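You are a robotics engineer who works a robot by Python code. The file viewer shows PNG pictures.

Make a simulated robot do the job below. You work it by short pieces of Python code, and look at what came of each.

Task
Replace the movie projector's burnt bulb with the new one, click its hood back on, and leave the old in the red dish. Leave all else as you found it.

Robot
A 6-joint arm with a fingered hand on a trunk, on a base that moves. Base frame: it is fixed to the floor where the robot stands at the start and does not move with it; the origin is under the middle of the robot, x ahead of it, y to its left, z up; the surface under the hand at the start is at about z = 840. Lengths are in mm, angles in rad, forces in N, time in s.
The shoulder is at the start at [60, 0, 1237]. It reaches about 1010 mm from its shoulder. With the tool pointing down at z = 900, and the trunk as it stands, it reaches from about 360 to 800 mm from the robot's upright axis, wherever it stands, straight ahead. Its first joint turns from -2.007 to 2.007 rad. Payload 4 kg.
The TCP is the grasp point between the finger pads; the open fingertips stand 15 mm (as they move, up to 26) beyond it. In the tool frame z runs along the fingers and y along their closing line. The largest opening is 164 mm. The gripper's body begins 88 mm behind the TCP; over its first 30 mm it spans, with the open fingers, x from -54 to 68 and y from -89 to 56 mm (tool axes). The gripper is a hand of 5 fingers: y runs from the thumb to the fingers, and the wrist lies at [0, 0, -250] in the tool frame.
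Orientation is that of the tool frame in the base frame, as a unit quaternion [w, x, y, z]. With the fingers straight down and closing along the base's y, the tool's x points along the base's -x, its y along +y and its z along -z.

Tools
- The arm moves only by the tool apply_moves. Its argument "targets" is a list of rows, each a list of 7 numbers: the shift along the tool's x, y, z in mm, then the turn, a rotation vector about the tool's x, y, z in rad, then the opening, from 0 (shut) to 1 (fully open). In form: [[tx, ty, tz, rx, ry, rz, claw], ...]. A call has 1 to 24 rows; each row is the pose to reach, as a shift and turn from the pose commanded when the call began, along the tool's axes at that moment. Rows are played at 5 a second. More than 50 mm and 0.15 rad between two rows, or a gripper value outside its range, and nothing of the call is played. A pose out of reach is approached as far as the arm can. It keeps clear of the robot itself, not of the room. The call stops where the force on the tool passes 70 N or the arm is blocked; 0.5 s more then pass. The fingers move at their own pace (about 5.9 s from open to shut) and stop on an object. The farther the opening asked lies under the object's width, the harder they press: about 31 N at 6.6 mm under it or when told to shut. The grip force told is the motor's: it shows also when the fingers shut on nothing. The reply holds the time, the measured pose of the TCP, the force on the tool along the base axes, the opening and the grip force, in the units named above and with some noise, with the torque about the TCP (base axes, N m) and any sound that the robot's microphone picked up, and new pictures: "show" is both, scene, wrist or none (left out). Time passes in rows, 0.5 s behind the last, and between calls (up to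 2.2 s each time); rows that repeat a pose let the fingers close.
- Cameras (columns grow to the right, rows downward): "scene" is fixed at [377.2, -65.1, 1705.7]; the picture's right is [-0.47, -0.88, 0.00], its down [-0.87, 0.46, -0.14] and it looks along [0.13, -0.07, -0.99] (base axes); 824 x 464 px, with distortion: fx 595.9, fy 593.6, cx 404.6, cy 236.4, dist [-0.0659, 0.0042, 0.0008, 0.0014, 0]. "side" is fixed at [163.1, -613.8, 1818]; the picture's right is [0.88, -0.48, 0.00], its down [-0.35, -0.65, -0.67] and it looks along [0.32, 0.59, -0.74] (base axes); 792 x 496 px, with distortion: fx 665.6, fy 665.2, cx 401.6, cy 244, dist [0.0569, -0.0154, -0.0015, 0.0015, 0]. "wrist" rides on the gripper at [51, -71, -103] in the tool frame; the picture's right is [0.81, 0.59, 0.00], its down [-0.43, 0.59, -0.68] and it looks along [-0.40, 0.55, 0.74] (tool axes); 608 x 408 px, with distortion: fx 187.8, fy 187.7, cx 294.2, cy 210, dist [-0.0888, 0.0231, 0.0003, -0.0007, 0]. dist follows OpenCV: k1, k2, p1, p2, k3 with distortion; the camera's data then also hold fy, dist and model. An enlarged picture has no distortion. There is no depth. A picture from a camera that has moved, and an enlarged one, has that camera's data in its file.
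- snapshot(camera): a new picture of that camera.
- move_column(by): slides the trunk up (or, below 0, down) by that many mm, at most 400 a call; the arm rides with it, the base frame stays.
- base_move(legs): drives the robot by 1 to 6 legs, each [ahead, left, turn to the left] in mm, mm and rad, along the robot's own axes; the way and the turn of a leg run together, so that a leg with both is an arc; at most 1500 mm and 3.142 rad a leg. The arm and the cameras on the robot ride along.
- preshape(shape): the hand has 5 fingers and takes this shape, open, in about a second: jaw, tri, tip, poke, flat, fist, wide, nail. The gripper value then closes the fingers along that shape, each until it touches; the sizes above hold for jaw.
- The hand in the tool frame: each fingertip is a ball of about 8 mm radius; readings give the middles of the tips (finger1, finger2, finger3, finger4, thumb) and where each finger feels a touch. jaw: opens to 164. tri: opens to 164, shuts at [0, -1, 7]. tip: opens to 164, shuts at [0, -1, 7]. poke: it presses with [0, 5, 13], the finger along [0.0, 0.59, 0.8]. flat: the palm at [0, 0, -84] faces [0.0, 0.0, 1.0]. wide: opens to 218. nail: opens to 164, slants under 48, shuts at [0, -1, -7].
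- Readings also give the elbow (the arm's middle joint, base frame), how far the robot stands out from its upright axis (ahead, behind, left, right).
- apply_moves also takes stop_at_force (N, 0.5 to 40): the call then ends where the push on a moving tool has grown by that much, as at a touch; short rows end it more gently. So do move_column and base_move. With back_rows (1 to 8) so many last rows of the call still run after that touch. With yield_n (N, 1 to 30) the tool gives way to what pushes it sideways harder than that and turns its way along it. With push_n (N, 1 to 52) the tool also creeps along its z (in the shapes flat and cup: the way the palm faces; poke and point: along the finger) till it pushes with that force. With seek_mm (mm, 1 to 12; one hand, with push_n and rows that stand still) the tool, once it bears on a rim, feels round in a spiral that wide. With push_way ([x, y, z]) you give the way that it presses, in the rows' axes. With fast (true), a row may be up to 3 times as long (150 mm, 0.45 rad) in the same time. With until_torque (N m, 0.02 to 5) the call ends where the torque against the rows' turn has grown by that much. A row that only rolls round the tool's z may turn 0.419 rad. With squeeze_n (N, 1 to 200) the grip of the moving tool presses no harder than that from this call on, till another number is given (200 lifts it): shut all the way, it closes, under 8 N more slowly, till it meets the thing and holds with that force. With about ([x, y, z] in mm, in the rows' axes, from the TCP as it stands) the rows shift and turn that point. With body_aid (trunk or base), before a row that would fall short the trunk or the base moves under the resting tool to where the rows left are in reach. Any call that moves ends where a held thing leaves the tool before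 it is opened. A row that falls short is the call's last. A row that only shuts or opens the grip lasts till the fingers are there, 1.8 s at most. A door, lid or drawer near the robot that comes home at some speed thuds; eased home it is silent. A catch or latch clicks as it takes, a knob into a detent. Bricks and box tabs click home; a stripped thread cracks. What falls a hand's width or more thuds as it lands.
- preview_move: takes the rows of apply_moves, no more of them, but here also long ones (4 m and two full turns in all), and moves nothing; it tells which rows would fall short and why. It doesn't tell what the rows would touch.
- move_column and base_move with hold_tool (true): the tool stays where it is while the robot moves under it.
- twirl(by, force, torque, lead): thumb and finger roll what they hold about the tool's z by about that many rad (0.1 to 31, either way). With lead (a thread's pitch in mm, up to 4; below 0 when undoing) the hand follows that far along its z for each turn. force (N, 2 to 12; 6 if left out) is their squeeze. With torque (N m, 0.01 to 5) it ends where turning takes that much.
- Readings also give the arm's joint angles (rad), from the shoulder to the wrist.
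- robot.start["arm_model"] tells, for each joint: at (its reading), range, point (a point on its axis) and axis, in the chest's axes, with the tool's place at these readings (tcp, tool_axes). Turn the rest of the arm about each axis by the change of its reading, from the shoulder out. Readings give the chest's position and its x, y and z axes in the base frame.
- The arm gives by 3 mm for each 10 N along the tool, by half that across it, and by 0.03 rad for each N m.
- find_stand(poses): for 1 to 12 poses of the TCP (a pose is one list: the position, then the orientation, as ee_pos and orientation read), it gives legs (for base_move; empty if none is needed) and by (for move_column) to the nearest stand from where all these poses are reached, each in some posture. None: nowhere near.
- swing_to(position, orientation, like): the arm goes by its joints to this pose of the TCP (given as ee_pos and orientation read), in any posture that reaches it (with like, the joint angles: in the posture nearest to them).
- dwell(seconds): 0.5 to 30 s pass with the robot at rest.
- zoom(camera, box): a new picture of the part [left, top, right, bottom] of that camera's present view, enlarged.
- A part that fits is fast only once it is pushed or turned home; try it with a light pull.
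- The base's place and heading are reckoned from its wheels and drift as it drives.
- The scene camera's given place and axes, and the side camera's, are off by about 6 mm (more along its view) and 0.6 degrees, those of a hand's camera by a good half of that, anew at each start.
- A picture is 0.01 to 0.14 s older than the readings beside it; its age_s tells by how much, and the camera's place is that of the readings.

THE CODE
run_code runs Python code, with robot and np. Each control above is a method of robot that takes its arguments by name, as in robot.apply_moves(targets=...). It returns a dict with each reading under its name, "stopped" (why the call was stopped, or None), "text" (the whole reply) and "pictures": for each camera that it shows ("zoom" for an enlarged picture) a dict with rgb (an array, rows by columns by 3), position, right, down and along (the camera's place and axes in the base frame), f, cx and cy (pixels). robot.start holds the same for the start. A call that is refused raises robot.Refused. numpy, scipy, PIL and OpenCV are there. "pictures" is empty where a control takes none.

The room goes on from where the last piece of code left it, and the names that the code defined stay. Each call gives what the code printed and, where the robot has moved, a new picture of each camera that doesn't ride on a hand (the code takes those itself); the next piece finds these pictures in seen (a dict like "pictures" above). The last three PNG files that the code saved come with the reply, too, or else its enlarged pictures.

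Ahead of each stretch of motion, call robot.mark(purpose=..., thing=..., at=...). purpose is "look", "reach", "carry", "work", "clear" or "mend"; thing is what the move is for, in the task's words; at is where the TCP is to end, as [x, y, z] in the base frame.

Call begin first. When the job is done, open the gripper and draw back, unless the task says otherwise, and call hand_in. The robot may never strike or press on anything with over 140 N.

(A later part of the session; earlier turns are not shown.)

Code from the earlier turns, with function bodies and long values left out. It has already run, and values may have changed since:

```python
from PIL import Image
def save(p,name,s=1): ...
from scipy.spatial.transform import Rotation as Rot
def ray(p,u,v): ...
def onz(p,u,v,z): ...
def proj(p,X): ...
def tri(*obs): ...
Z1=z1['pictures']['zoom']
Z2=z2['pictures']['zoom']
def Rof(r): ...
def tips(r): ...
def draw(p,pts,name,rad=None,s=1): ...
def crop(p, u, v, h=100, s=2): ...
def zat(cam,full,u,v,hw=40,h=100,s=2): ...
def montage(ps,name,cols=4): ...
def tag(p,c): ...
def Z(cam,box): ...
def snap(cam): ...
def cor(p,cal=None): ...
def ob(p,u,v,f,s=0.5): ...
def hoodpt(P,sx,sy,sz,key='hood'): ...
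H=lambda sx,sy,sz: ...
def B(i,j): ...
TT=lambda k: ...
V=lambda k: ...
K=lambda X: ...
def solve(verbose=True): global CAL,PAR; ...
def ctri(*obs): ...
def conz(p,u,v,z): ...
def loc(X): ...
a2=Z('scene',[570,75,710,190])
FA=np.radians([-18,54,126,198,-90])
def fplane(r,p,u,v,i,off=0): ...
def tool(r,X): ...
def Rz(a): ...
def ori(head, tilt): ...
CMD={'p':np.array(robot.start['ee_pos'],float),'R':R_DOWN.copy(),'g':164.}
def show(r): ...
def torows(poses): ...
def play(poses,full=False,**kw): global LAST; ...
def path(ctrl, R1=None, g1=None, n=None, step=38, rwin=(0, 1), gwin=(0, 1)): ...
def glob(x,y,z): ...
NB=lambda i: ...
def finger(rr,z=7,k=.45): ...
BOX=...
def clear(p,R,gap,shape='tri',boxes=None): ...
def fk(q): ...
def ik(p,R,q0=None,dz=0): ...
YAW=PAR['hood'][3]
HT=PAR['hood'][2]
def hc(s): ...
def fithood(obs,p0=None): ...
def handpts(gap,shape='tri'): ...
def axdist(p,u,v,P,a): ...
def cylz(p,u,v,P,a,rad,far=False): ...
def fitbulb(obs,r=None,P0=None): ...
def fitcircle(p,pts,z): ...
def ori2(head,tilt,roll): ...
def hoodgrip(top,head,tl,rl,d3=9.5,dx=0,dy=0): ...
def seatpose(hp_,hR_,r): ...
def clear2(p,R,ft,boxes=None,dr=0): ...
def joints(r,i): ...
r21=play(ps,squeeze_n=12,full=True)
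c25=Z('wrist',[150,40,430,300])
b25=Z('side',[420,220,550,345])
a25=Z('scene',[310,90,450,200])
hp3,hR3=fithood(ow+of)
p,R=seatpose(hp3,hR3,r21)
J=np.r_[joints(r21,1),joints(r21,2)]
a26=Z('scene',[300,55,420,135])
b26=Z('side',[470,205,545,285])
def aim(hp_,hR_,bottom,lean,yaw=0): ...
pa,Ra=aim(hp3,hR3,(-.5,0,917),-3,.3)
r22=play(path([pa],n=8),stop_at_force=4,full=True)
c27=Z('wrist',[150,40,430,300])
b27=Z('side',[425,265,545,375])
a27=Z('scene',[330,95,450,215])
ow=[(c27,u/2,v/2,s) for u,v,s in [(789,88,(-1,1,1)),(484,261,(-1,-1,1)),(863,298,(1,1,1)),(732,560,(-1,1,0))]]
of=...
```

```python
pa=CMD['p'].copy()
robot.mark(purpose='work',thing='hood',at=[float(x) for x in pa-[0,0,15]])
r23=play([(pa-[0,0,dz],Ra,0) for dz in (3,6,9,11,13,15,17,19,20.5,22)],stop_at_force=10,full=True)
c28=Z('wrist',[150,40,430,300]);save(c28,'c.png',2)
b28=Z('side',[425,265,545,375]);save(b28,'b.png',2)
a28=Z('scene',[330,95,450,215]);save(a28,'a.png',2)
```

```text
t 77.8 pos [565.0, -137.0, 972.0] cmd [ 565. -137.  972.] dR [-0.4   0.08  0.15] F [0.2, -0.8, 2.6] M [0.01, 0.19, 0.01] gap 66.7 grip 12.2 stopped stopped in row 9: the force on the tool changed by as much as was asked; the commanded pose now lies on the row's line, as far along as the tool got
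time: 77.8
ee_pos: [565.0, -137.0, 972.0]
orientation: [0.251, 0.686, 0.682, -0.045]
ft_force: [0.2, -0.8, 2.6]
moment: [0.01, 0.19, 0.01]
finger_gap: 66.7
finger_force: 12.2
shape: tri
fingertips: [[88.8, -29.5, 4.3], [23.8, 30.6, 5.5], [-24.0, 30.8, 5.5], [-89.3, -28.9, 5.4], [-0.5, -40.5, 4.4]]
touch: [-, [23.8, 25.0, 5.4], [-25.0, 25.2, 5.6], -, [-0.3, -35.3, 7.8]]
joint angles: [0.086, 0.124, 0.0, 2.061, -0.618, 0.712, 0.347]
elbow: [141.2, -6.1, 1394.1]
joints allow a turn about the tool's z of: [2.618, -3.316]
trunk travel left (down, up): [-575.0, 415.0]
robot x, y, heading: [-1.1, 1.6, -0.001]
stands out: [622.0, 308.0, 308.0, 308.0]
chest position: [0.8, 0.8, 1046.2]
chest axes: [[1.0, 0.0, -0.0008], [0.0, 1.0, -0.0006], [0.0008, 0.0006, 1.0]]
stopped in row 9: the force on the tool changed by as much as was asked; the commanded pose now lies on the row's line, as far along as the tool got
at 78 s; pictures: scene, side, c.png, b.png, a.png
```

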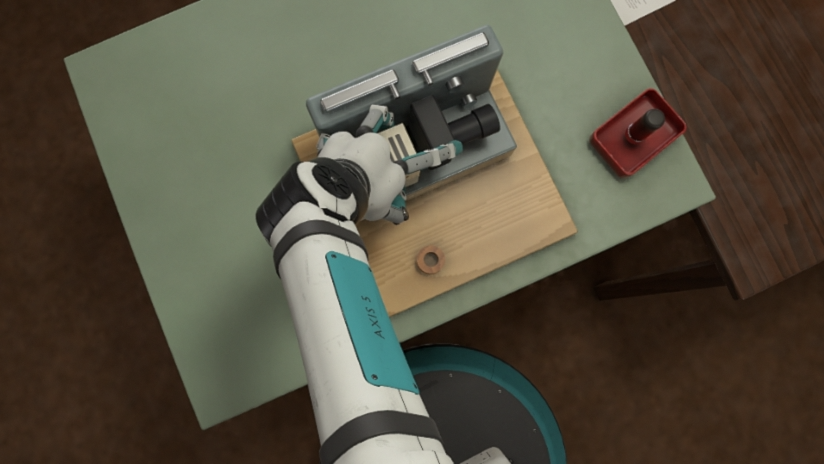

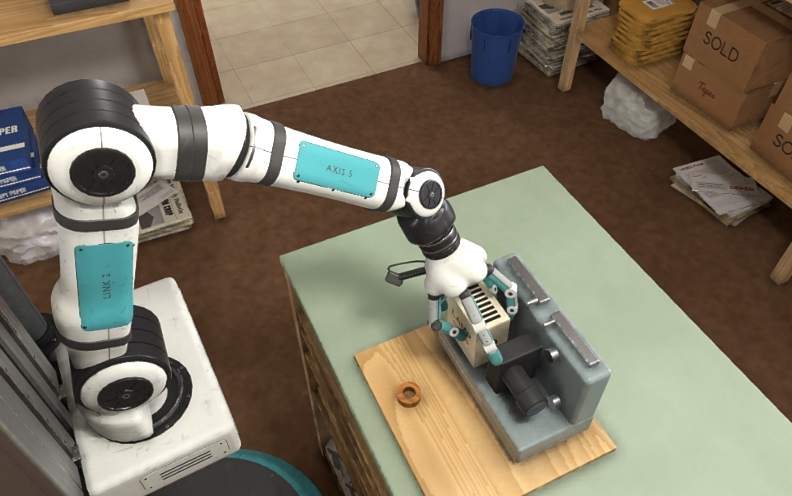

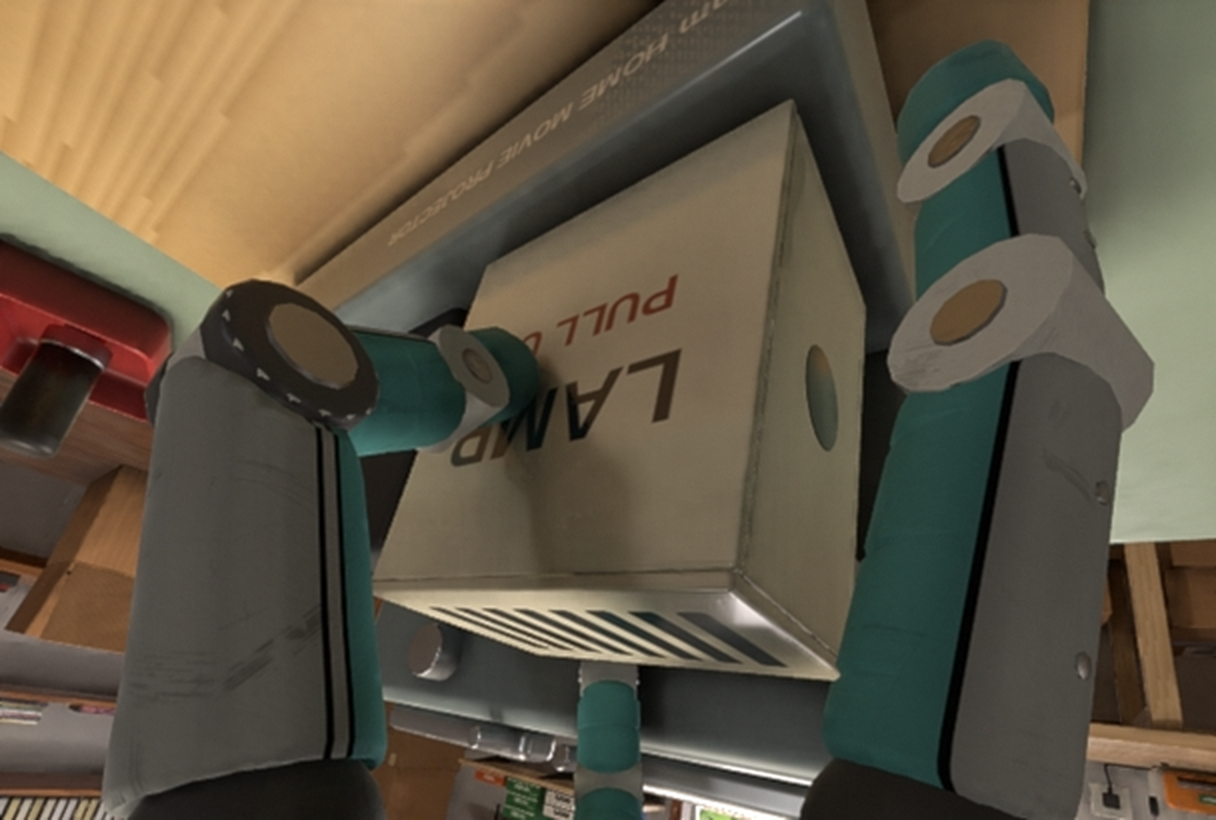

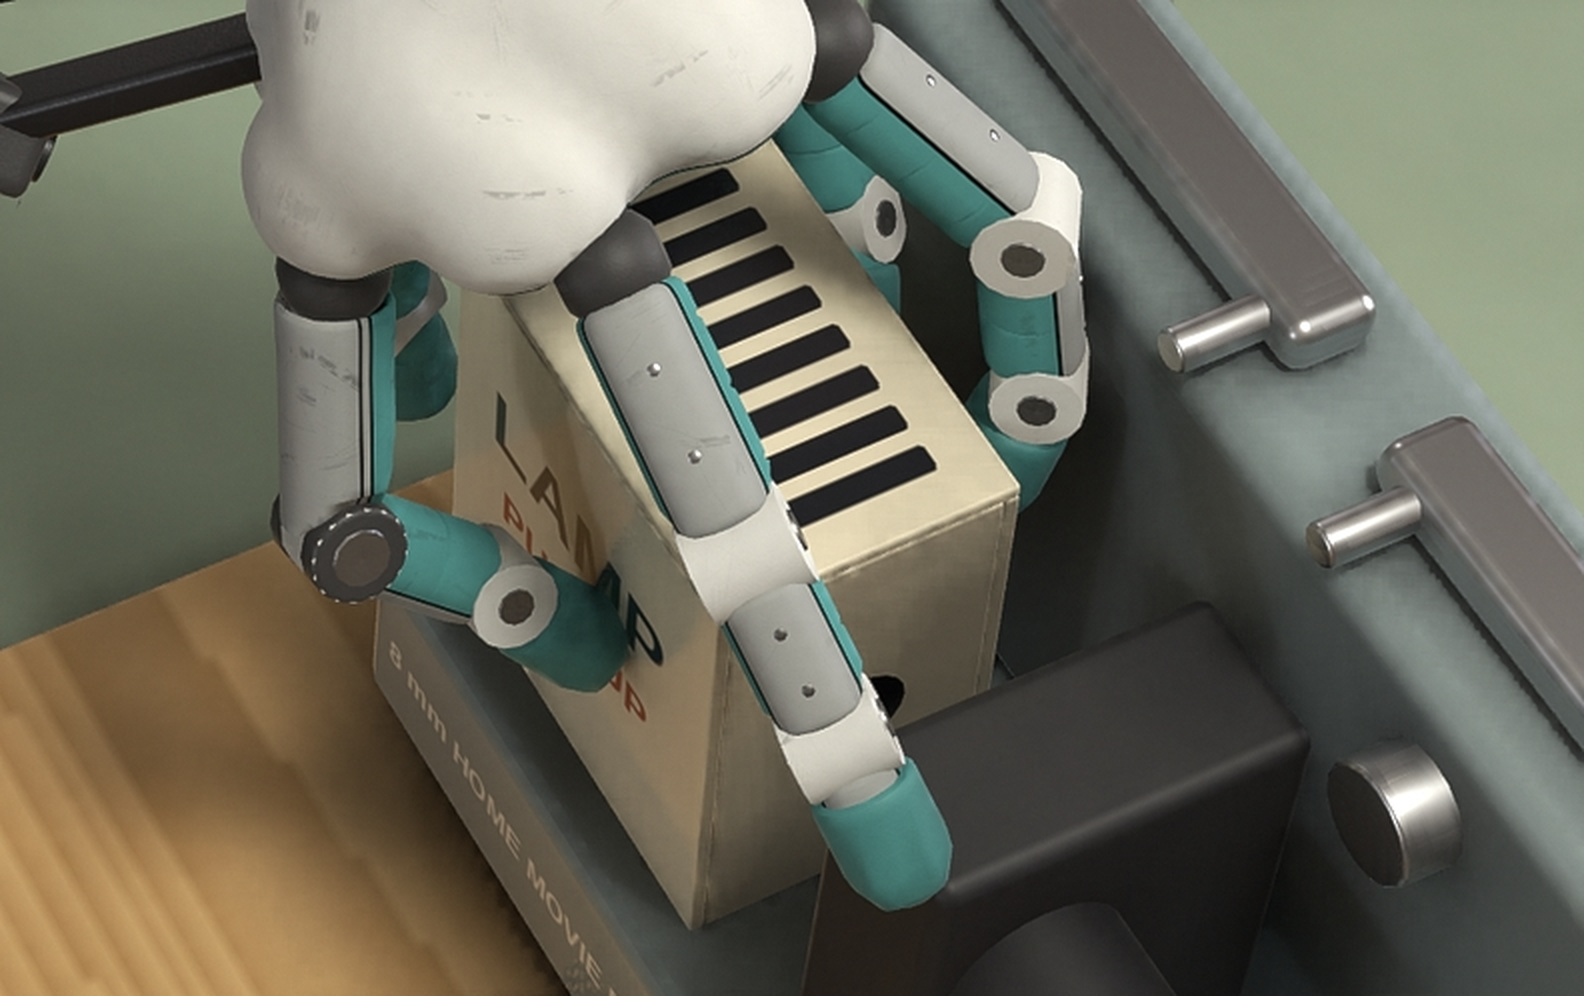

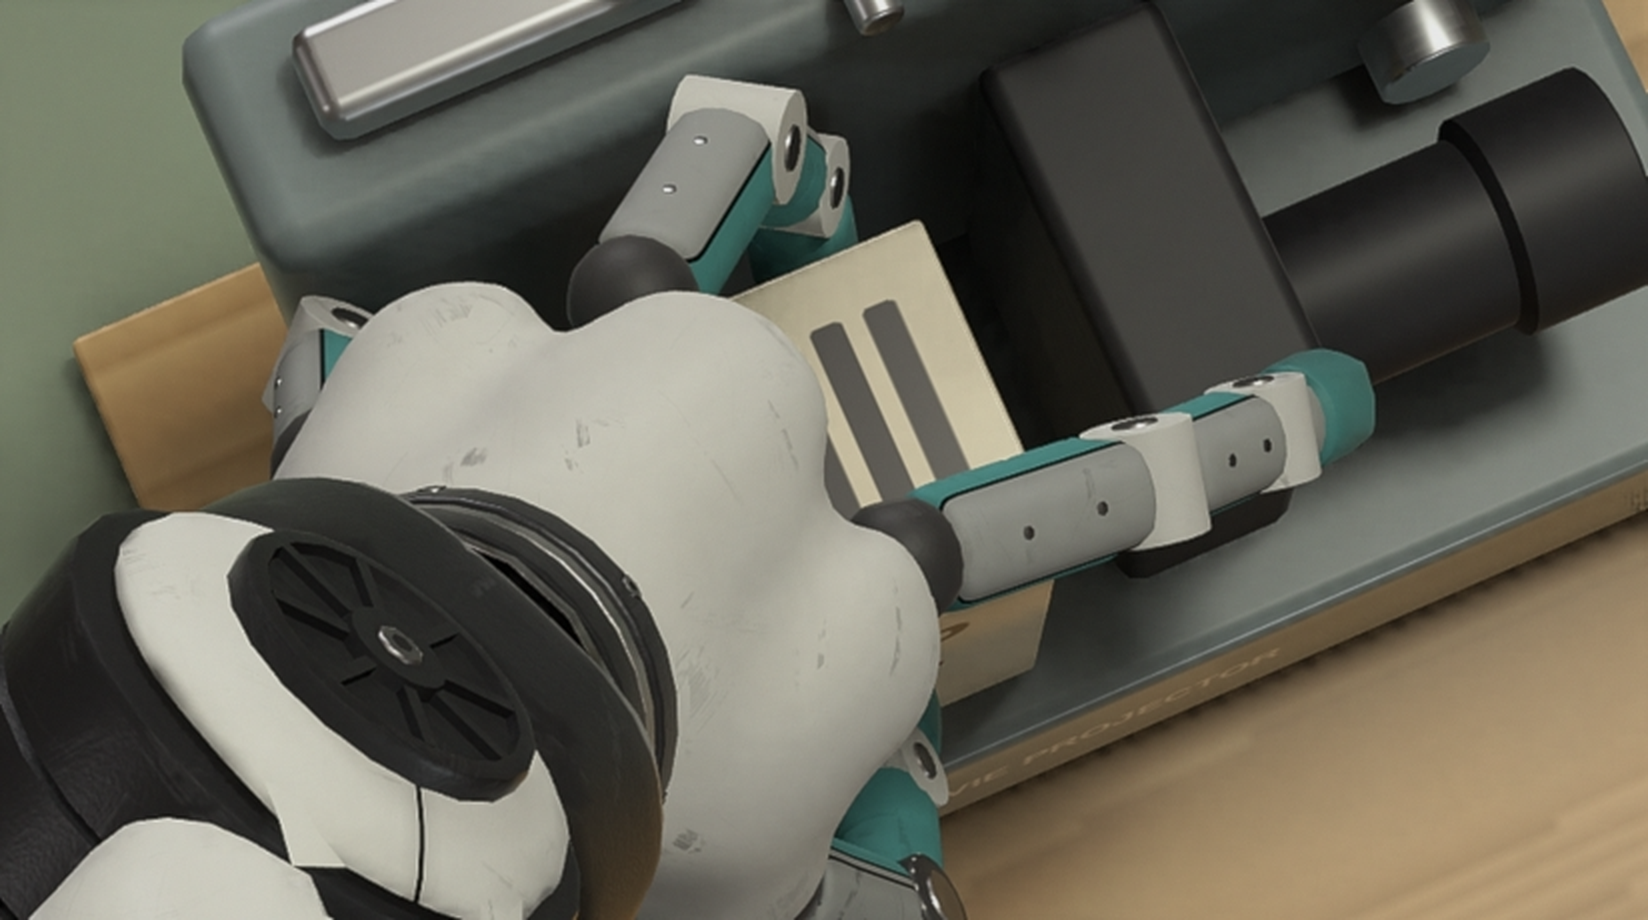

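```python
ow=[(c28,u/2,v/2,s) for u,v,s in [(792,97,(-1,1,1)),(487,266,(-1,-1,1)),(865,306,(1,1,1)),(734,583,(-1,1,0)),(371,594,(-1,-1,0)),(840,680,(1,1,0))]]
of=[(b28,1020/2,489/2,(1,-1,0)),(b28,692/2,931/2,(-1,-1,1)),(a28,919/2,219/2,(1,-1,0)),(a28,1034/2,668/2,(-1,-1,1))]
fithood(ow);fithood(of)
hp5,hR5=fithood(ow+of)
for n,o in [('now',[((b28,1020/2,489/2),(a28,919/2,219/2)),((b28,692/2,931/2),(a28,1034/2,668/2))]),('start',[((Z2,475,246),(Z1,474,120)),((Z2,341,421),(Z1,523,292))])]:
    print(n,[loc(ctri(*x)[0]) for x in o])
print([loc(t) for t in tips(r23)])
print(clear2(np.array(r23['ee_pos']),Rof(r23),r23['fingertips']))
```

```text
top [ 561.3  -133.57 1003.13] [  -1.97   -1.05 1003.13] bottom [  1.35  -0.03 904.31] rot deg [ 0.6  -1.92 -0.42] res [0.4 0.3 0.5 0.9 0.7 1.3]
top [ 558.48 -132.87 1004.32] [  -4.83   -0.5  1004.32] bottom [ -1.65   1.16 905.5 ] rot deg [ 0.94 -1.85  1.16] res [0.1 0.4 0.1 0.4]
top [ 560.1  -132.56 1003.65] [  -3.23   -0.11 1003.65] bottom [  0.47   0.39 904.84] rot deg [ 0.3  -2.14 -0.67] res [0.2 0.7 0.3 0.6 1.3 1.8 0.5 0.2 0.6 1. ]
now [array([  24.54,  -44.18, 1004.3 ]), array([-29.2 , -43.73, 904.15])]
start [array([  27.98,  -44.56, 1002.4 ]), array([-29.26, -45.48, 905.37])]
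[array([-23.18,  72.17, 924.06]), array([ 33.2 ,  18.51, 966.26]), array([ 32.44, -25.18, 985.62]), array([-25.81, -91.09, 995.19]), array([-35.41, -10.69, 956.92])]
{('body', 1): (-1.1, 11), ('body', 2): (1.5, 16), ('gate', 3): (1.3, 35)}
at 78 s; pictures: none, as the robot has not moved
```

```python
CMD['p']=np.r_[pa[:2],971.8];pb=CMD['p'].copy();ey=Rz(YAW)@[0,1,0];ex=Rz(YAW)@[1,0,0]
ps=[(pb+ex*min(1,i/3)*1.0-[0,0,dz],Rot.from_rotvec(ey*np.radians(.3)*min(1,i/3)).as_matrix()@Ra,0) for i,dz in zip(range(1,9),(2,4,6,7.5,9,10.5,12,13))]
r24=play(ps,stop_at_force=18,squeeze_n=22,full=True)
b29=Z('side',[425,265,545,375]);save(b29,'b.png',2)
a29=Z('scene',[330,95,450,215]);save(a29,'a.png',2)
```

```text
t 80.0 pos [564.6, -139.4, 967.9] cmd [ 564.6 -139.4  967.9] dR [-0.39  1.12  0.54] F [-2.2, -2.0, 2.0] M [-0.02, 0.39, 0.02] gap 65.1 grip 22.2 stopped stopped in row 8: the force on the tool changed by as much as was asked; the commanded pose now lies on the row's line, as far along as the tool got
time: 80.0
ee_pos: [564.6, -139.4, 967.9]
orientation: [0.243, 0.683, 0.687, -0.052]
ft_force: [-2.2, -2.0, 2.0]
moment: [-0.02, 0.39, 0.02]
finger_gap: 65.1
finger_force: 22.2
shape: tri
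fingertips: [[88.8, -29.5, 4.3], [20.7, 32.3, 6.1], [-20.5, 31.5, 5.4], [-90.1, -29.8, 5.1], [-0.5, -38.1, 6.2]]
touch: [-, [20.5, 28.2, 4.5], [-21.2, 27.2, 5.1], -, [-0.4, -32.4, 6.0]]
joint angles: [0.086, 0.138, 0.0, 2.047, -0.606, 0.726, 0.323]
elbow: [146.8, -7.6, 1388.3]
joints allow a turn about the tool's z of: [2.618, -3.316]
trunk travel left (down, up): [-575.0, 415.0]
robot x, y, heading: [-1.1, 1.6, -0.001]
stands out: [623.0, 308.0, 308.0, 308.0]
chest position: [0.7, 0.6, 1046.1]
chest axes: [[1.0, 0.0, -0.0007], [0.0, 1.0, -0.0004], [0.0007, 0.0004, 1.0]]
heard: snap
stopped in row 8: the force on the tool changed by as much as was asked; the commanded pose now lies on the row's line, as far along as the tool got
at 80 s; pictures: scene, side, b.png, a.png
```

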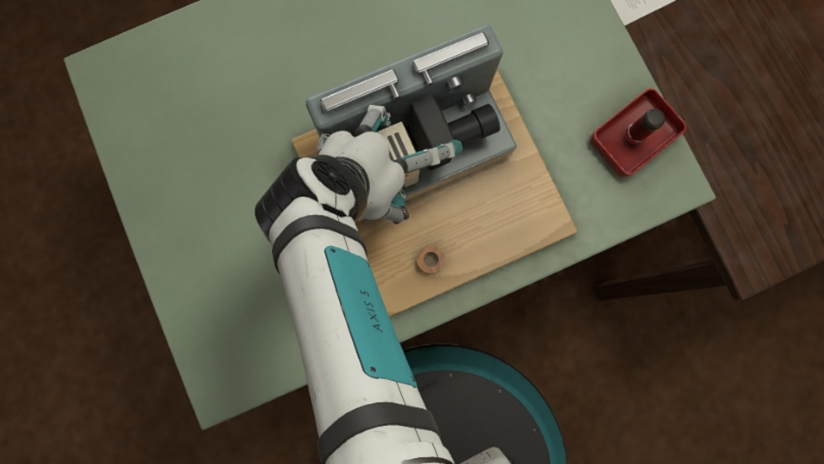

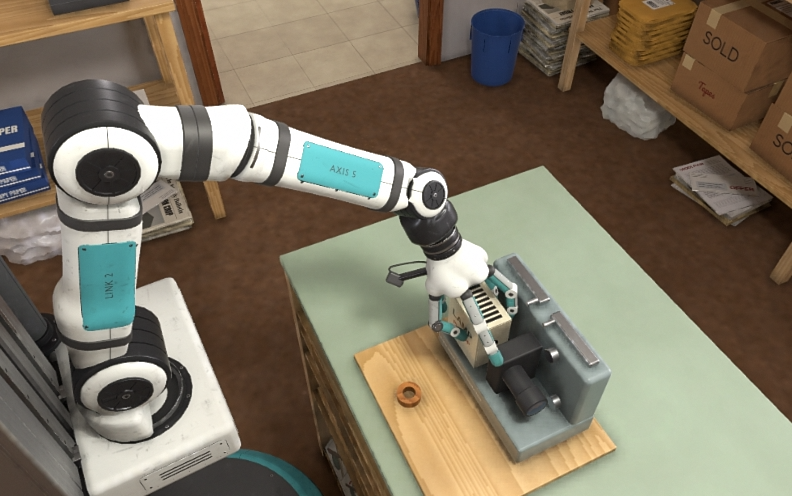

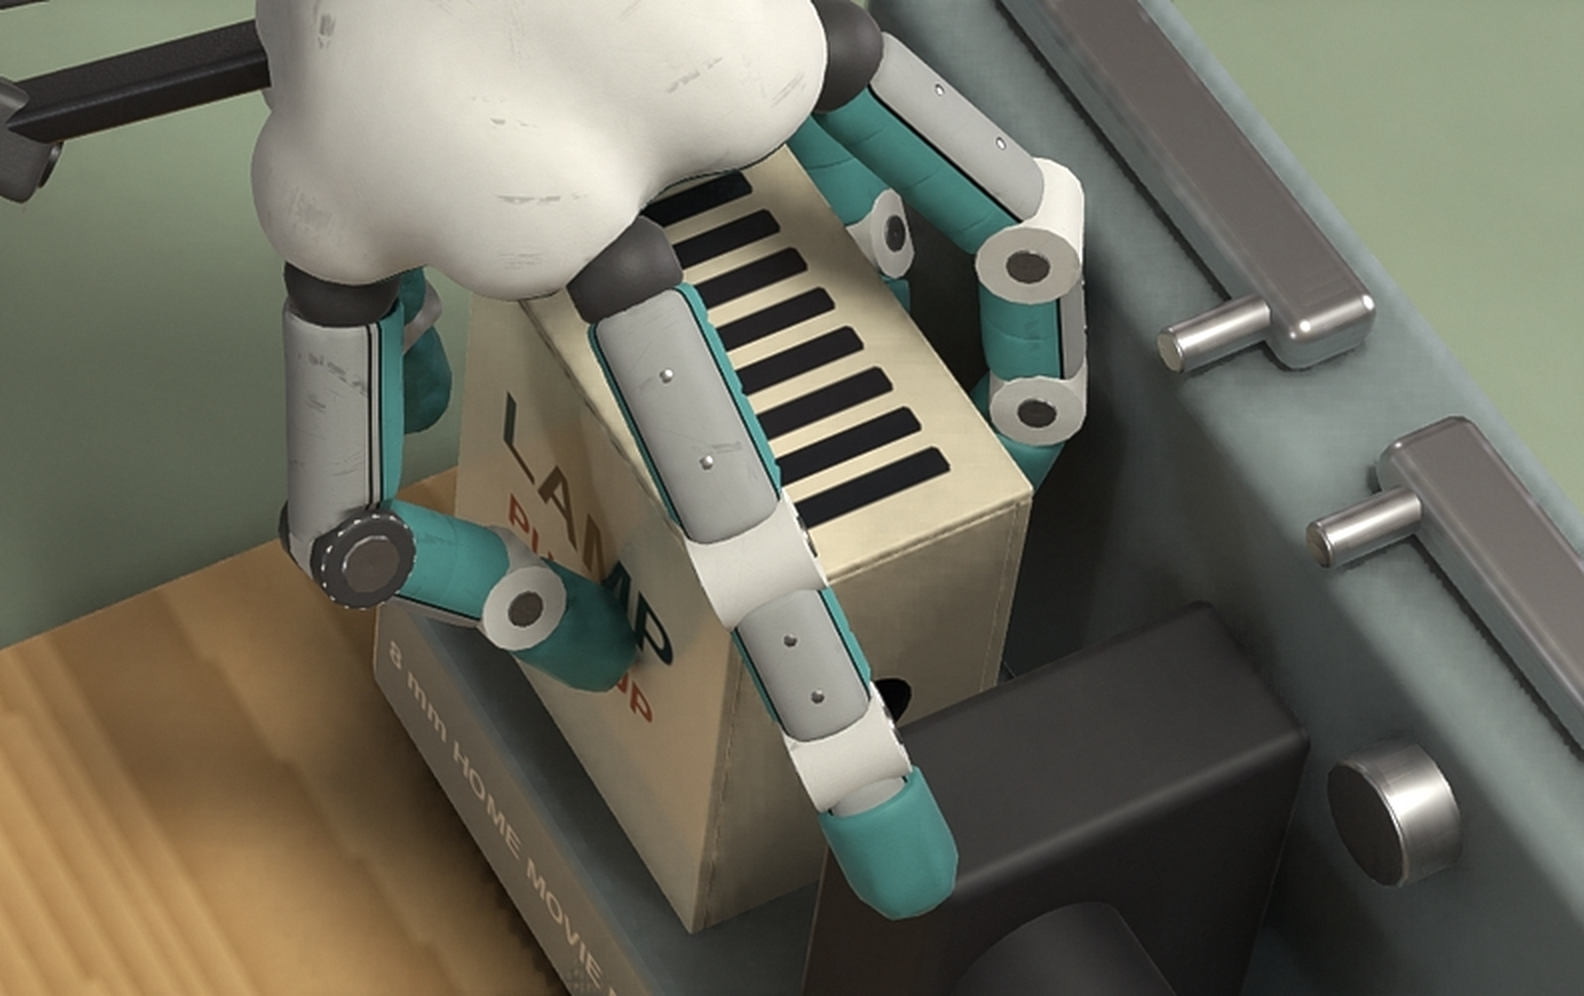

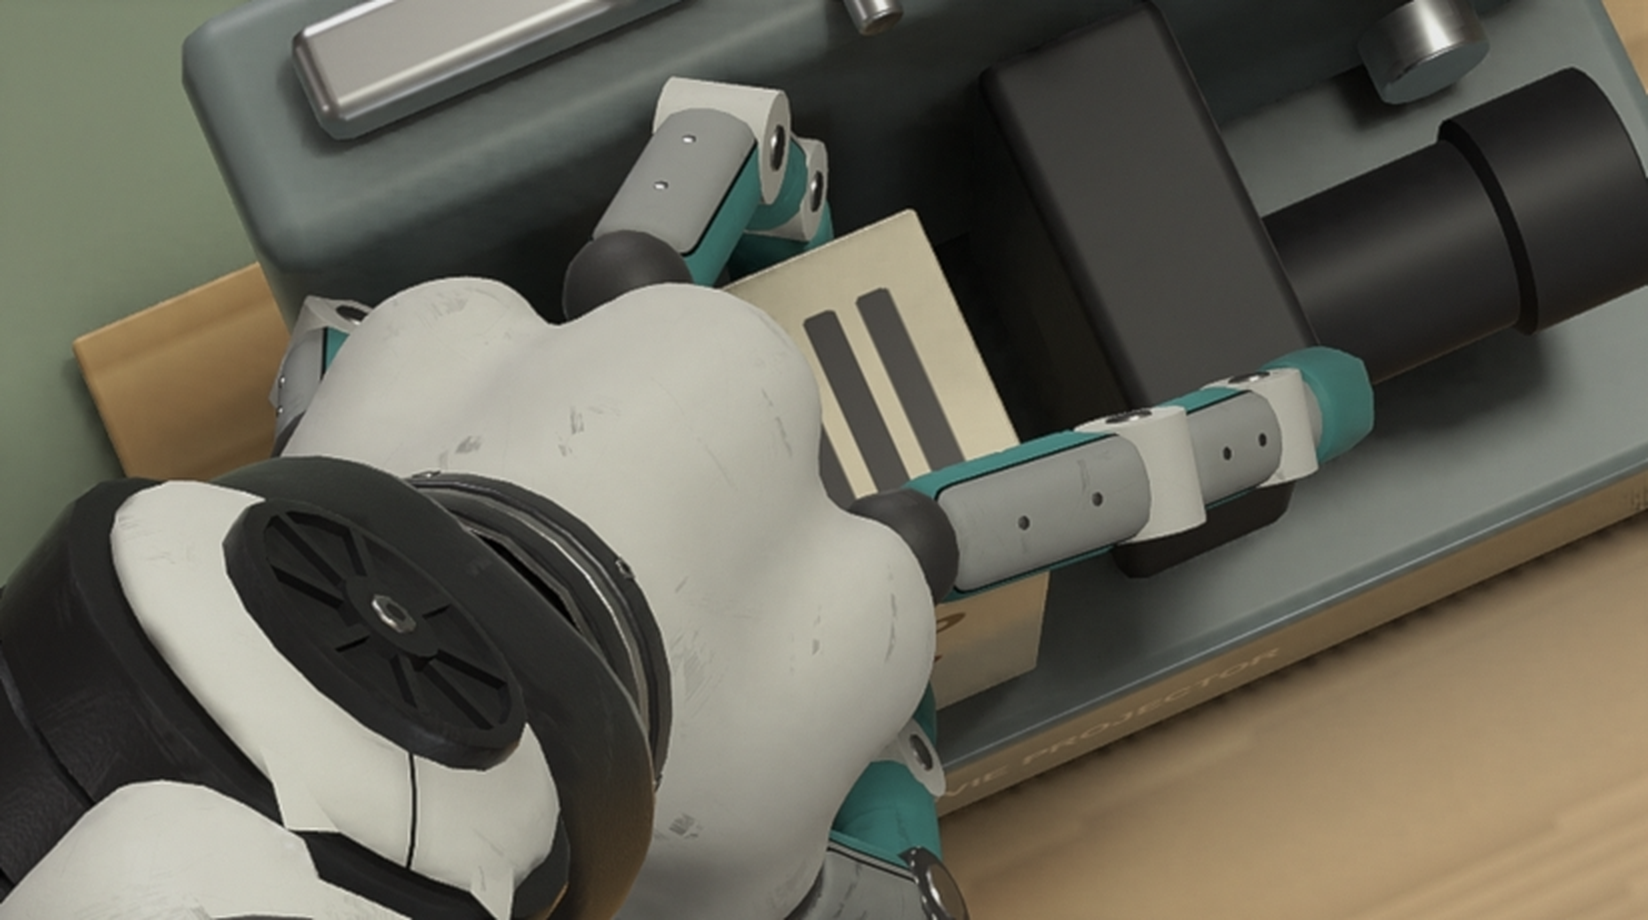

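```python
print([loc(ctri(*x)[0]) for x in [((b29,1033/2,489/2),(a29,913/2,208/2)),((b29,694/2,935/2),(a29,1036/2,669/2))]])
CMD['p']=pb+ex*.9-[0,0,4];pc=CMD['p'].copy();Rc=CMD['R'].copy()
r25=play([(pc+[0,0,dz],Rc,0) for dz in (1.3,2.6,2.6,2.6)],stop_at_force=6,squeeze_n=14,full=True)
b30=Z('side',[425,265,545,375]);save(b30,'b.png',2)
print([loc(t) for t in tips(r25)],Rz(-YAW)@Rof(r25))
print(clear2(np.array(r25['ee_pos']),Rof(r25),r25['fingertips']))
```

```text
[array([  27.13,  -44.29, 1002.82]), array([-29.17, -44.15, 903.32])]
t 81.3 pos [563.2, -137.7, 970.0] cmd [ 564.96 -137.03  970.4 ] dR [ 0.04  0.66 -0.06] F [-0.3, -3.2, -0.9] M [-0.08, 0.49, 0.05] gap 64.0 grip 14.0 stopped None
time: 81.3
ee_pos: [563.2, -137.7, 970.0]
orientation: [0.243, 0.688, 0.683, -0.048]
ft_force: [-0.3, -3.2, -0.9]
mean force: [-0.13, -2.73, -1.33]
moment: [-0.08, 0.49, 0.05]
finger_gap: 64.0
finger_force: 14.0
shape: tri
fingertips: [[88.8, -29.5, 4.3], [21.5, 32.9, 6.8], [-20.8, 32.5, 7.2], [-88.9, -28.9, 5.7], [-0.5, -38.1, 6.2]]
touch: [-, [22.1, 26.1, 4.1], [-21.2, 27.2, 5.2], -, [0.4, -32.4, 6.7]]
joint angles: [0.087, 0.133, 0.0, 2.053, -0.602, 0.723, 0.332]
elbow: [150.2, -5.7, 1389.4]
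joints allow a turn about the tool's z of: [2.618, -3.316]
trunk travel left (down, up): [-575.0, 415.0]
robot x, y, heading: [-1.1, 1.6, -0.001]
stands out: [623.0, 308.0, 308.0, 308.0]
chest position: [1.2, 0.5, 1046.2]
chest axes: [[1.0, 0.0, -0.0011], [0.0, 1.0, -0.0004], [0.0011, 0.0004, 1.0]]
[array([-25.42,  71.81, 923.01]), array([ 33.96,  15.27, 964.32]), array([ 32.98, -23.73, 980.68]), array([-27.42, -91.7 , 992.58]), array([-34.61, -11.7 , 954.53])] [[ 0.02  0.96  0.29]
 [ 0.92  0.1  -0.39]
 [-0.4   0.27 -0.88]]
{('body', 1): (0.5, 11), ('body', 2): (3.4, 15), ('gate', 3): (0.1, 35)}
at 81 s; pictures: scene, side, b.png
```

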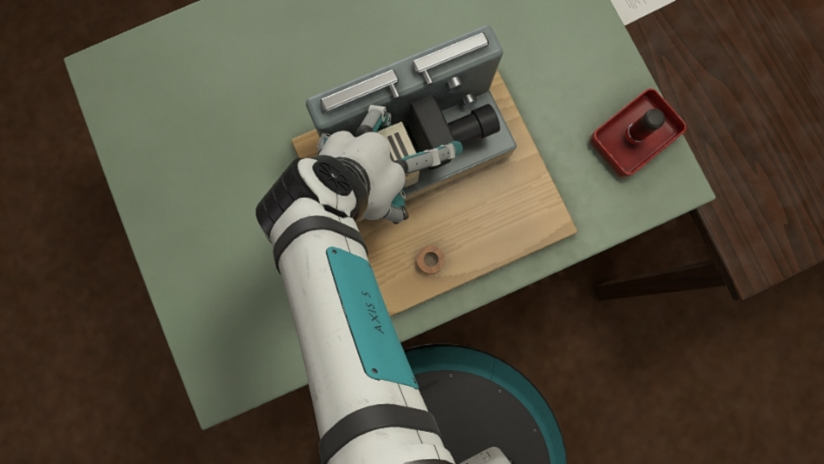

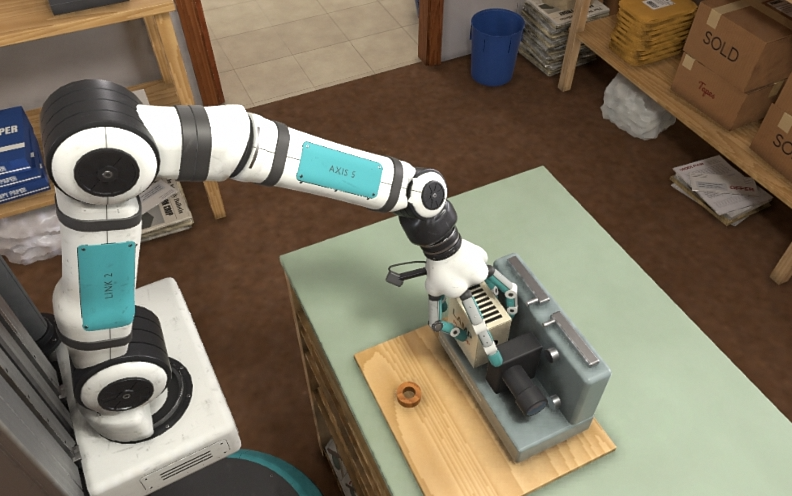

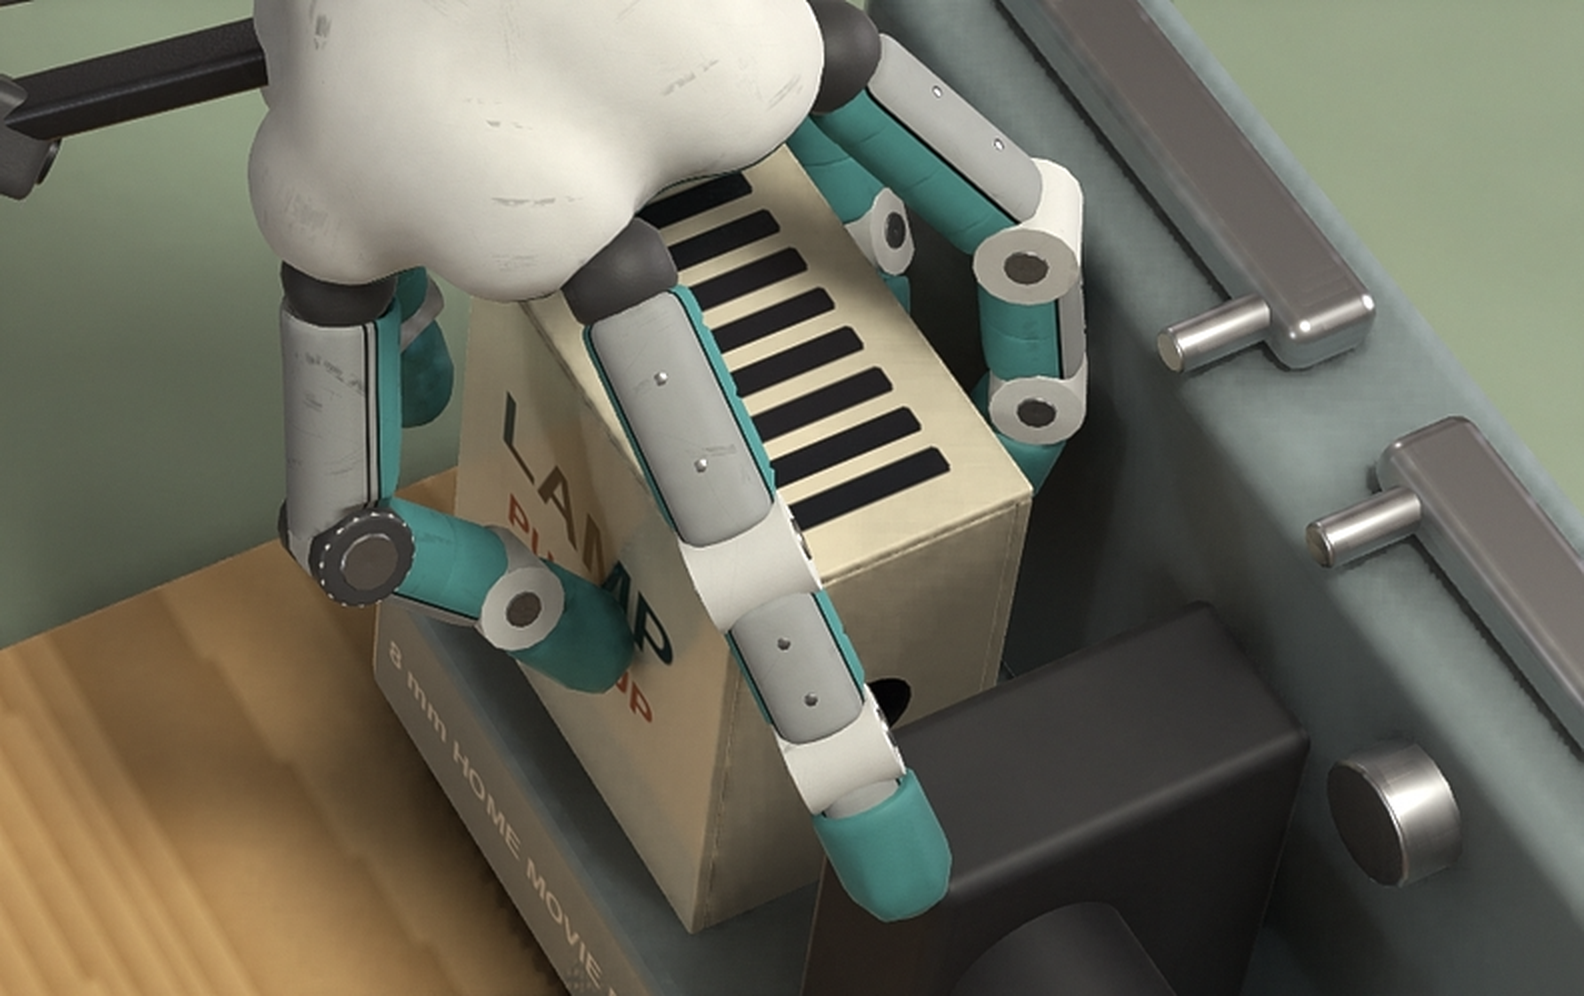

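```python
HB={'hood':([-28.3,-44.3,904],[28.3,44.3,HT])}
def ftof(g,sp=(119,-10.5)):
    return [[(sp[0] if i in(0,3) else g/2+8)*np.cos(a),(sp[0] if i in(0,3) else g/2+8)*np.sin(a),sp[1] if i in (0,3) else 6.7] for i,a in enumerate(FA)]
print(loc(CMD['p']))
for g,da,dx in [(69,0,1.5),(73,3,1.3),(75,4,1.2),(75,5,1.2),(76,5.5,1.2),(77,6.5,1.2)]:
    R=Rot.from_rotvec(-ey*np.radians(da)).as_matrix()@Rc
    print(g,da,clear2(glob(dx,-4.5,971),R,ftof(g),{**BOX,**HB}))
```

```text
[  1.86  -4.33 970.4 ]
69 0 {('body', 1): (-1.6, 11), ('hood', 1): (0.5, 35), ('body', 2): (0.1, 23), ('hood', 2): (-0.5, 35), ('hood', 4): (0.8, 35)}
73 3 {('body', 1): (-1.8, 23), ('hood', 1): (2.2, 35), ('body', 2): (1.0, 23), ('hood', 2): (0.0, 35), ('hood', 4): (1.9, 35)}
75 4 {('body', 1): (-2.1, 23), ('hood', 1): (2.9, 35), ('body', 2): (1.2, 23), ('hood', 2): (0.3, 35), ('hood', 4): (2.6, 35)}
75 5 {('body', 1): (-1.9, 23), ('hood', 1): (3.0, 35), ('body', 2): (1.9, 23), ('hood', 2): (0.0, 35), ('hood', 4): (2.2, 35)}
76 5.5 {('body', 1): (-2.1, 23), ('hood', 1): (3.4, 35), ('body', 2): (2.0, 23), ('hood', 2): (0.2, 35), ('hood', 4): (2.5, 35)}
77 6.5 {('body', 1): (-2.2, 23), ('hood', 1): (3.5, 16), ('body', 2): (2.4, 23), ('hood', 2): (0.3, 35), ('hood', 4): (2.5, 35)}
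at 81 s; pictures: none, as the robot has not moved
```

```python
from scipy.optimize import minimize
def mk(g):
    P=[];Rr=[]
    for (Pi,Ri) in handpts(g): P.append(Pi);Rr.append(np.minimum(Ri,9))
    return np.concatenate(P),np.concatenate(Rr)
def mincl(x,PR,zs=(971,985,1000,1020,1040)):
    R=Rz(np.radians(x[2]))@Rot.from_rotvec(-ey*np.radians(x[1])).as_matrix()@Rc;m=99
    for z in zs:
        W=(PR[0]@R.T)@Rz(YAW)+[x[0],-4.5,z]
        for k,(lo,hi) in {**BOX,**HB}.items():
            d=np.maximum(np.array(lo)-W,W-np.array(hi));m=min(m,(np.linalg.norm(np.maximum(d,0),axis=1)+np.minimum(d.max(1),0)-PR[1]).min())
    return m
for g in (69,72,75,78):
    PR=mk(g);s=minimize(lambda x:-mincl(x,PR),[1.3,4,2],method='Nelder-Mead',options={'initial_simplex':[[1.3,4,2],[.5,4,2],[1.3,6,2],[1.3,4,4]]});print(g,s.x,-s.fun)
```

```text
69 [1.57 1.1  1.76] 0.06135688018614616
72 [1.31 3.67 2.86] 0.6684437354622119
75 [0.61 4.55 3.24] 0.9700219266994097
78 [-0.54  4.04  3.02] 1.0174804069919965
at 81 s; pictures: none, as the robot has not moved
```

```python
def rel(x,z): return glob(x[0],-5,z),Rz(np.radians(x[2]))@Rot.from_rotvec(-ey*np.radians(x[1])).as_matrix()@Rc
PE=glob(-75,25,1130)
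robot.mark(purpose='clear',thing='hood',at=[float(x) for x in PE])
p=CMD['p'].copy()
r26=play([(p,Rc,70)],full=True)
if r26['finger_force']<2 and 'heard' not in r26['text']:
    r27=play([(*rel([1.5,1.6,1.3],970.8),71.5),(*rel([1.1,3.2,2.5],971.5),73.5),(*rel([.6,4.5,3.2],972.5),75.5)],full=True)
    print([loc(t) for t in tips(r27)])
```

```text
t 82.6 pos [562.7, -138.0, 970.1] cmd [ 564.96 -137.03  970.4 ] dR [0.   0.17 0.04] F [-2.6, -1.2, -2.4] M [-0.04, -0.02, 0.04] gap 68.6 grip 0.1 stopped None
time: 82.6
ee_pos: [562.7, -138.0, 970.1]
orientation: [0.246, 0.687, 0.682, -0.045]
ft_force: [-2.6, -1.2, -2.4]
mean force: [-1.34, -1.68, -1.77]
moment: [-0.04, -0.02, 0.04]
finger_gap: 68.6
finger_force: 0.1
shape: tri
fingertips: [[88.8, -29.5, 4.3], [22.5, 33.6, 7.5], [-21.9, 34.7, 6.5], [-88.9, -28.9, 5.7], [0.6, -41.0, 5.8]]
touch: [-, [32.2, 53.9, -8.3], [-31.0, 56.9, -7.9], -, -]
joint angles: [0.089, 0.127, 0.0, 2.061, -0.609, 0.71, 0.34]
elbow: [143.9, -6.0, 1391.5]
joints allow a turn about the tool's z of: [2.618, -3.316]
trunk travel left (down, up): [-575.0, 415.0]
robot x, y, heading: [-1.1, 1.6, -0.001]
stands out: [623.0, 308.0, 308.0, 308.0]
chest position: [0.9, 0.6, 1046.2]
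chest axes: [[1.0, 0.0, -0.0009], [0.0, 1.0, -0.0004], [0.0009, 0.0004, 1.0]]
t 83.7 pos [563.1, -137.2, 972.6] cmd [ 563.67 -137.64  972.5 ] dR [ 0.09 -0.    0.1 ] F [-2.4, -0.5, -0.8] M [-0.03, -0.03, -0.01] gap 76.3 grip 0.0 stopped None
time: 83.7
ee_pos: [563.1, -137.2, 972.6]
orientation: [0.275, 0.669, 0.691, -0.01]
ft_force: [-2.4, -0.5, -0.8]
moment: [-0.03, -0.03, -0.01]
finger_gap: 76.3
finger_force: 0.0
shape: tri
fingertips: [[88.8, -29.5, 4.3], [27.6, 38.7, 6.0], [-26.2, 39.3, 7.1], [-88.9, -28.9, 5.7], [0.1, -43.1, 5.4]]
touch: [-, [35.1, 55.7, -12.0], [-35.5, 57.9, -7.4], -, -]
joint angles: [0.105, 0.073, 0.0, 2.136, -0.661, 0.592, 0.36]
elbow: [125.2, -9.0, 1395.1]
joints allow a turn about the tool's z of: [2.618, -3.316]
trunk travel left (down, up): [-575.0, 415.0]
robot x, y, heading: [-1.1, 1.6, -0.001]
stands out: [621.0, 308.0, 308.0, 308.0]
chest position: [0.7, 0.8, 1046.3]
chest axes: [[1.0, 0.0001, -0.0007], [-0.0001, 1.0, -0.0006], [0.0007, 0.0006, 1.0]]
[array([-25.67,  71.  , 923.6 ]), array([ 38.  ,  24.52, 970.35]), array([ 39.04, -25.26, 990.78]), array([-24.35, -92.81, 992.49]), array([-37.68, -13.03, 952.73])]
at 84 s; pictures: scene, side
```

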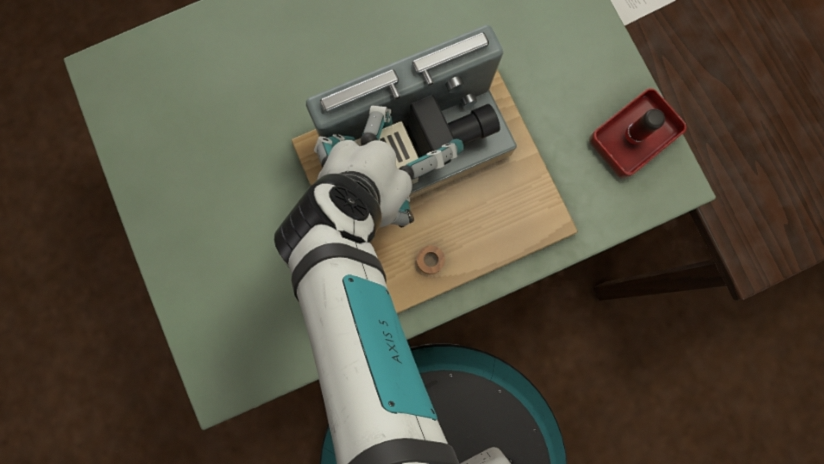

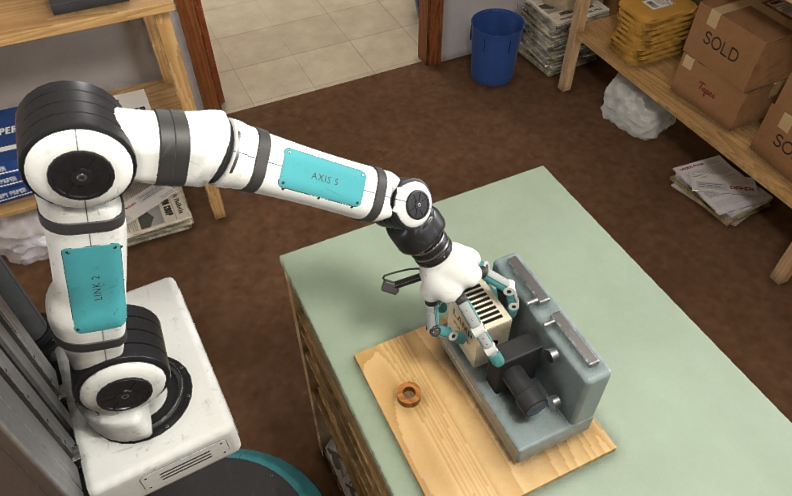

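```python
R8=rel([0,5.5,3.2],0)[1]
r28=play(path([glob(-.1,-5,978),glob(-.2,-5,1036)],R8,75.5,n=9,rwin=(0,.4)),stop_at_force=5,full=True)
if not r28['stopped'] and 'heard' not in r28['text']:
    r29=play(path([glob(-3,-5,1085),PE],None,130,n=10,gwin=(.2,1)),full=True)
a31=Z('scene',[300,80,460,240]);b31=Z('side',[420,250,560,390]);d31=Z('scene',[570,75,710,190])
Image.fromarray(np.vstack([Z1['rgb'],a31['rgb']])).save('a.png');Image.fromarray(np.vstack([Z2['rgb'],b31['rgb']])).save('b.png');Image.fromarray(np.vstack([a2['rgb'],d31['rgb']])).save('c.png')
```

```text
t 86.9 pos [562.4, -137.9, 1035.9] cmd [ 562.87 -137.6  1036.  ] dR [-0.06 -0.04  0.04] F [1.0, -1.3, -0.5] M [-0.03, -0.01, -0.01] gap 75.4 grip 0.0 stopped None
time: 86.9
ee_pos: [562.4, -137.9, 1035.9]
orientation: [0.282, 0.669, 0.688, -0.005]
ft_force: [1.0, -1.3, -0.5]
moment: [-0.03, -0.01, -0.01]
finger_gap: 75.4
finger_force: 0.0
shape: tri
fingertips: [[112.3, -36.8, -10.5], [26.3, 37.2, 5.2], [-26.4, 37.3, 6.4], [-108.0, -34.7, -6.9], [-0.2, -45.3, 6.1]]
joint angles: [0.105, -0.019, 0.0, 2.073, -0.557, 0.705, 0.227]
elbow: [93.1, -1.5, 1400.0]
joints allow a turn about the tool's z of: [2.793, -3.142]
trunk travel left (down, up): [-575.0, 415.0]
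robot x, y, heading: [-1.1, 1.6, -0.001]
stands out: [619.0, 308.0, 308.0, 308.0]
chest position: [0.8, 0.8, 1046.2]
chest axes: [[1.0, 0.0, -0.0008], [0.0, 1.0, -0.0006], [0.0008, 0.0006, 1.0]]
t 90.0 pos [488.5, -105.3, 1130.7] cmd [ 489.7  -103.83 1130.  ] dR [-0.06 -0.04  0.04] F [-0.5, -0.1, -0.4] M [-0.02, -0.01, 0.01] gap 129.7 grip 0.2 stopped None
time: 90.0
ee_pos: [488.5, -105.3, 1130.7]
orientation: [0.282, 0.669, 0.688, -0.005]
ft_force: [-0.5, -0.1, -0.4]
moment: [-0.02, -0.01, 0.01]
finger_gap: 129.7
finger_force: 0.2
shape: tri
fingertips: [[112.3, -36.8, -10.5], [41.6, 59.1, 6.4], [-43.0, 59.2, 7.4], [-108.0, -34.7, -6.9], [-0.4, -73.4, 7.5]]
joint angles: [0.03, -0.305, 0.0, 2.107, -0.473, 0.96, 0.141]
elbow: [-10.4, -0.4, 1394.4]
joints allow a turn about the tool's z of: [2.793, -3.142]
trunk travel left (down, up): [-575.0, 415.0]
robot x, y, heading: [-1.1, 1.6, -0.001]
stands out: [560.0, 308.0, 308.0, 308.0]
chest position: [-0.4, 0.8, 1045.6]
chest axes: [[1.0, 0.0, -0.0003], [0.0, 1.0, -0.0007], [0.0003, 0.0007, 1.0]]
at 90 s; pictures: scene, side, a.png, b.png, c.png
```

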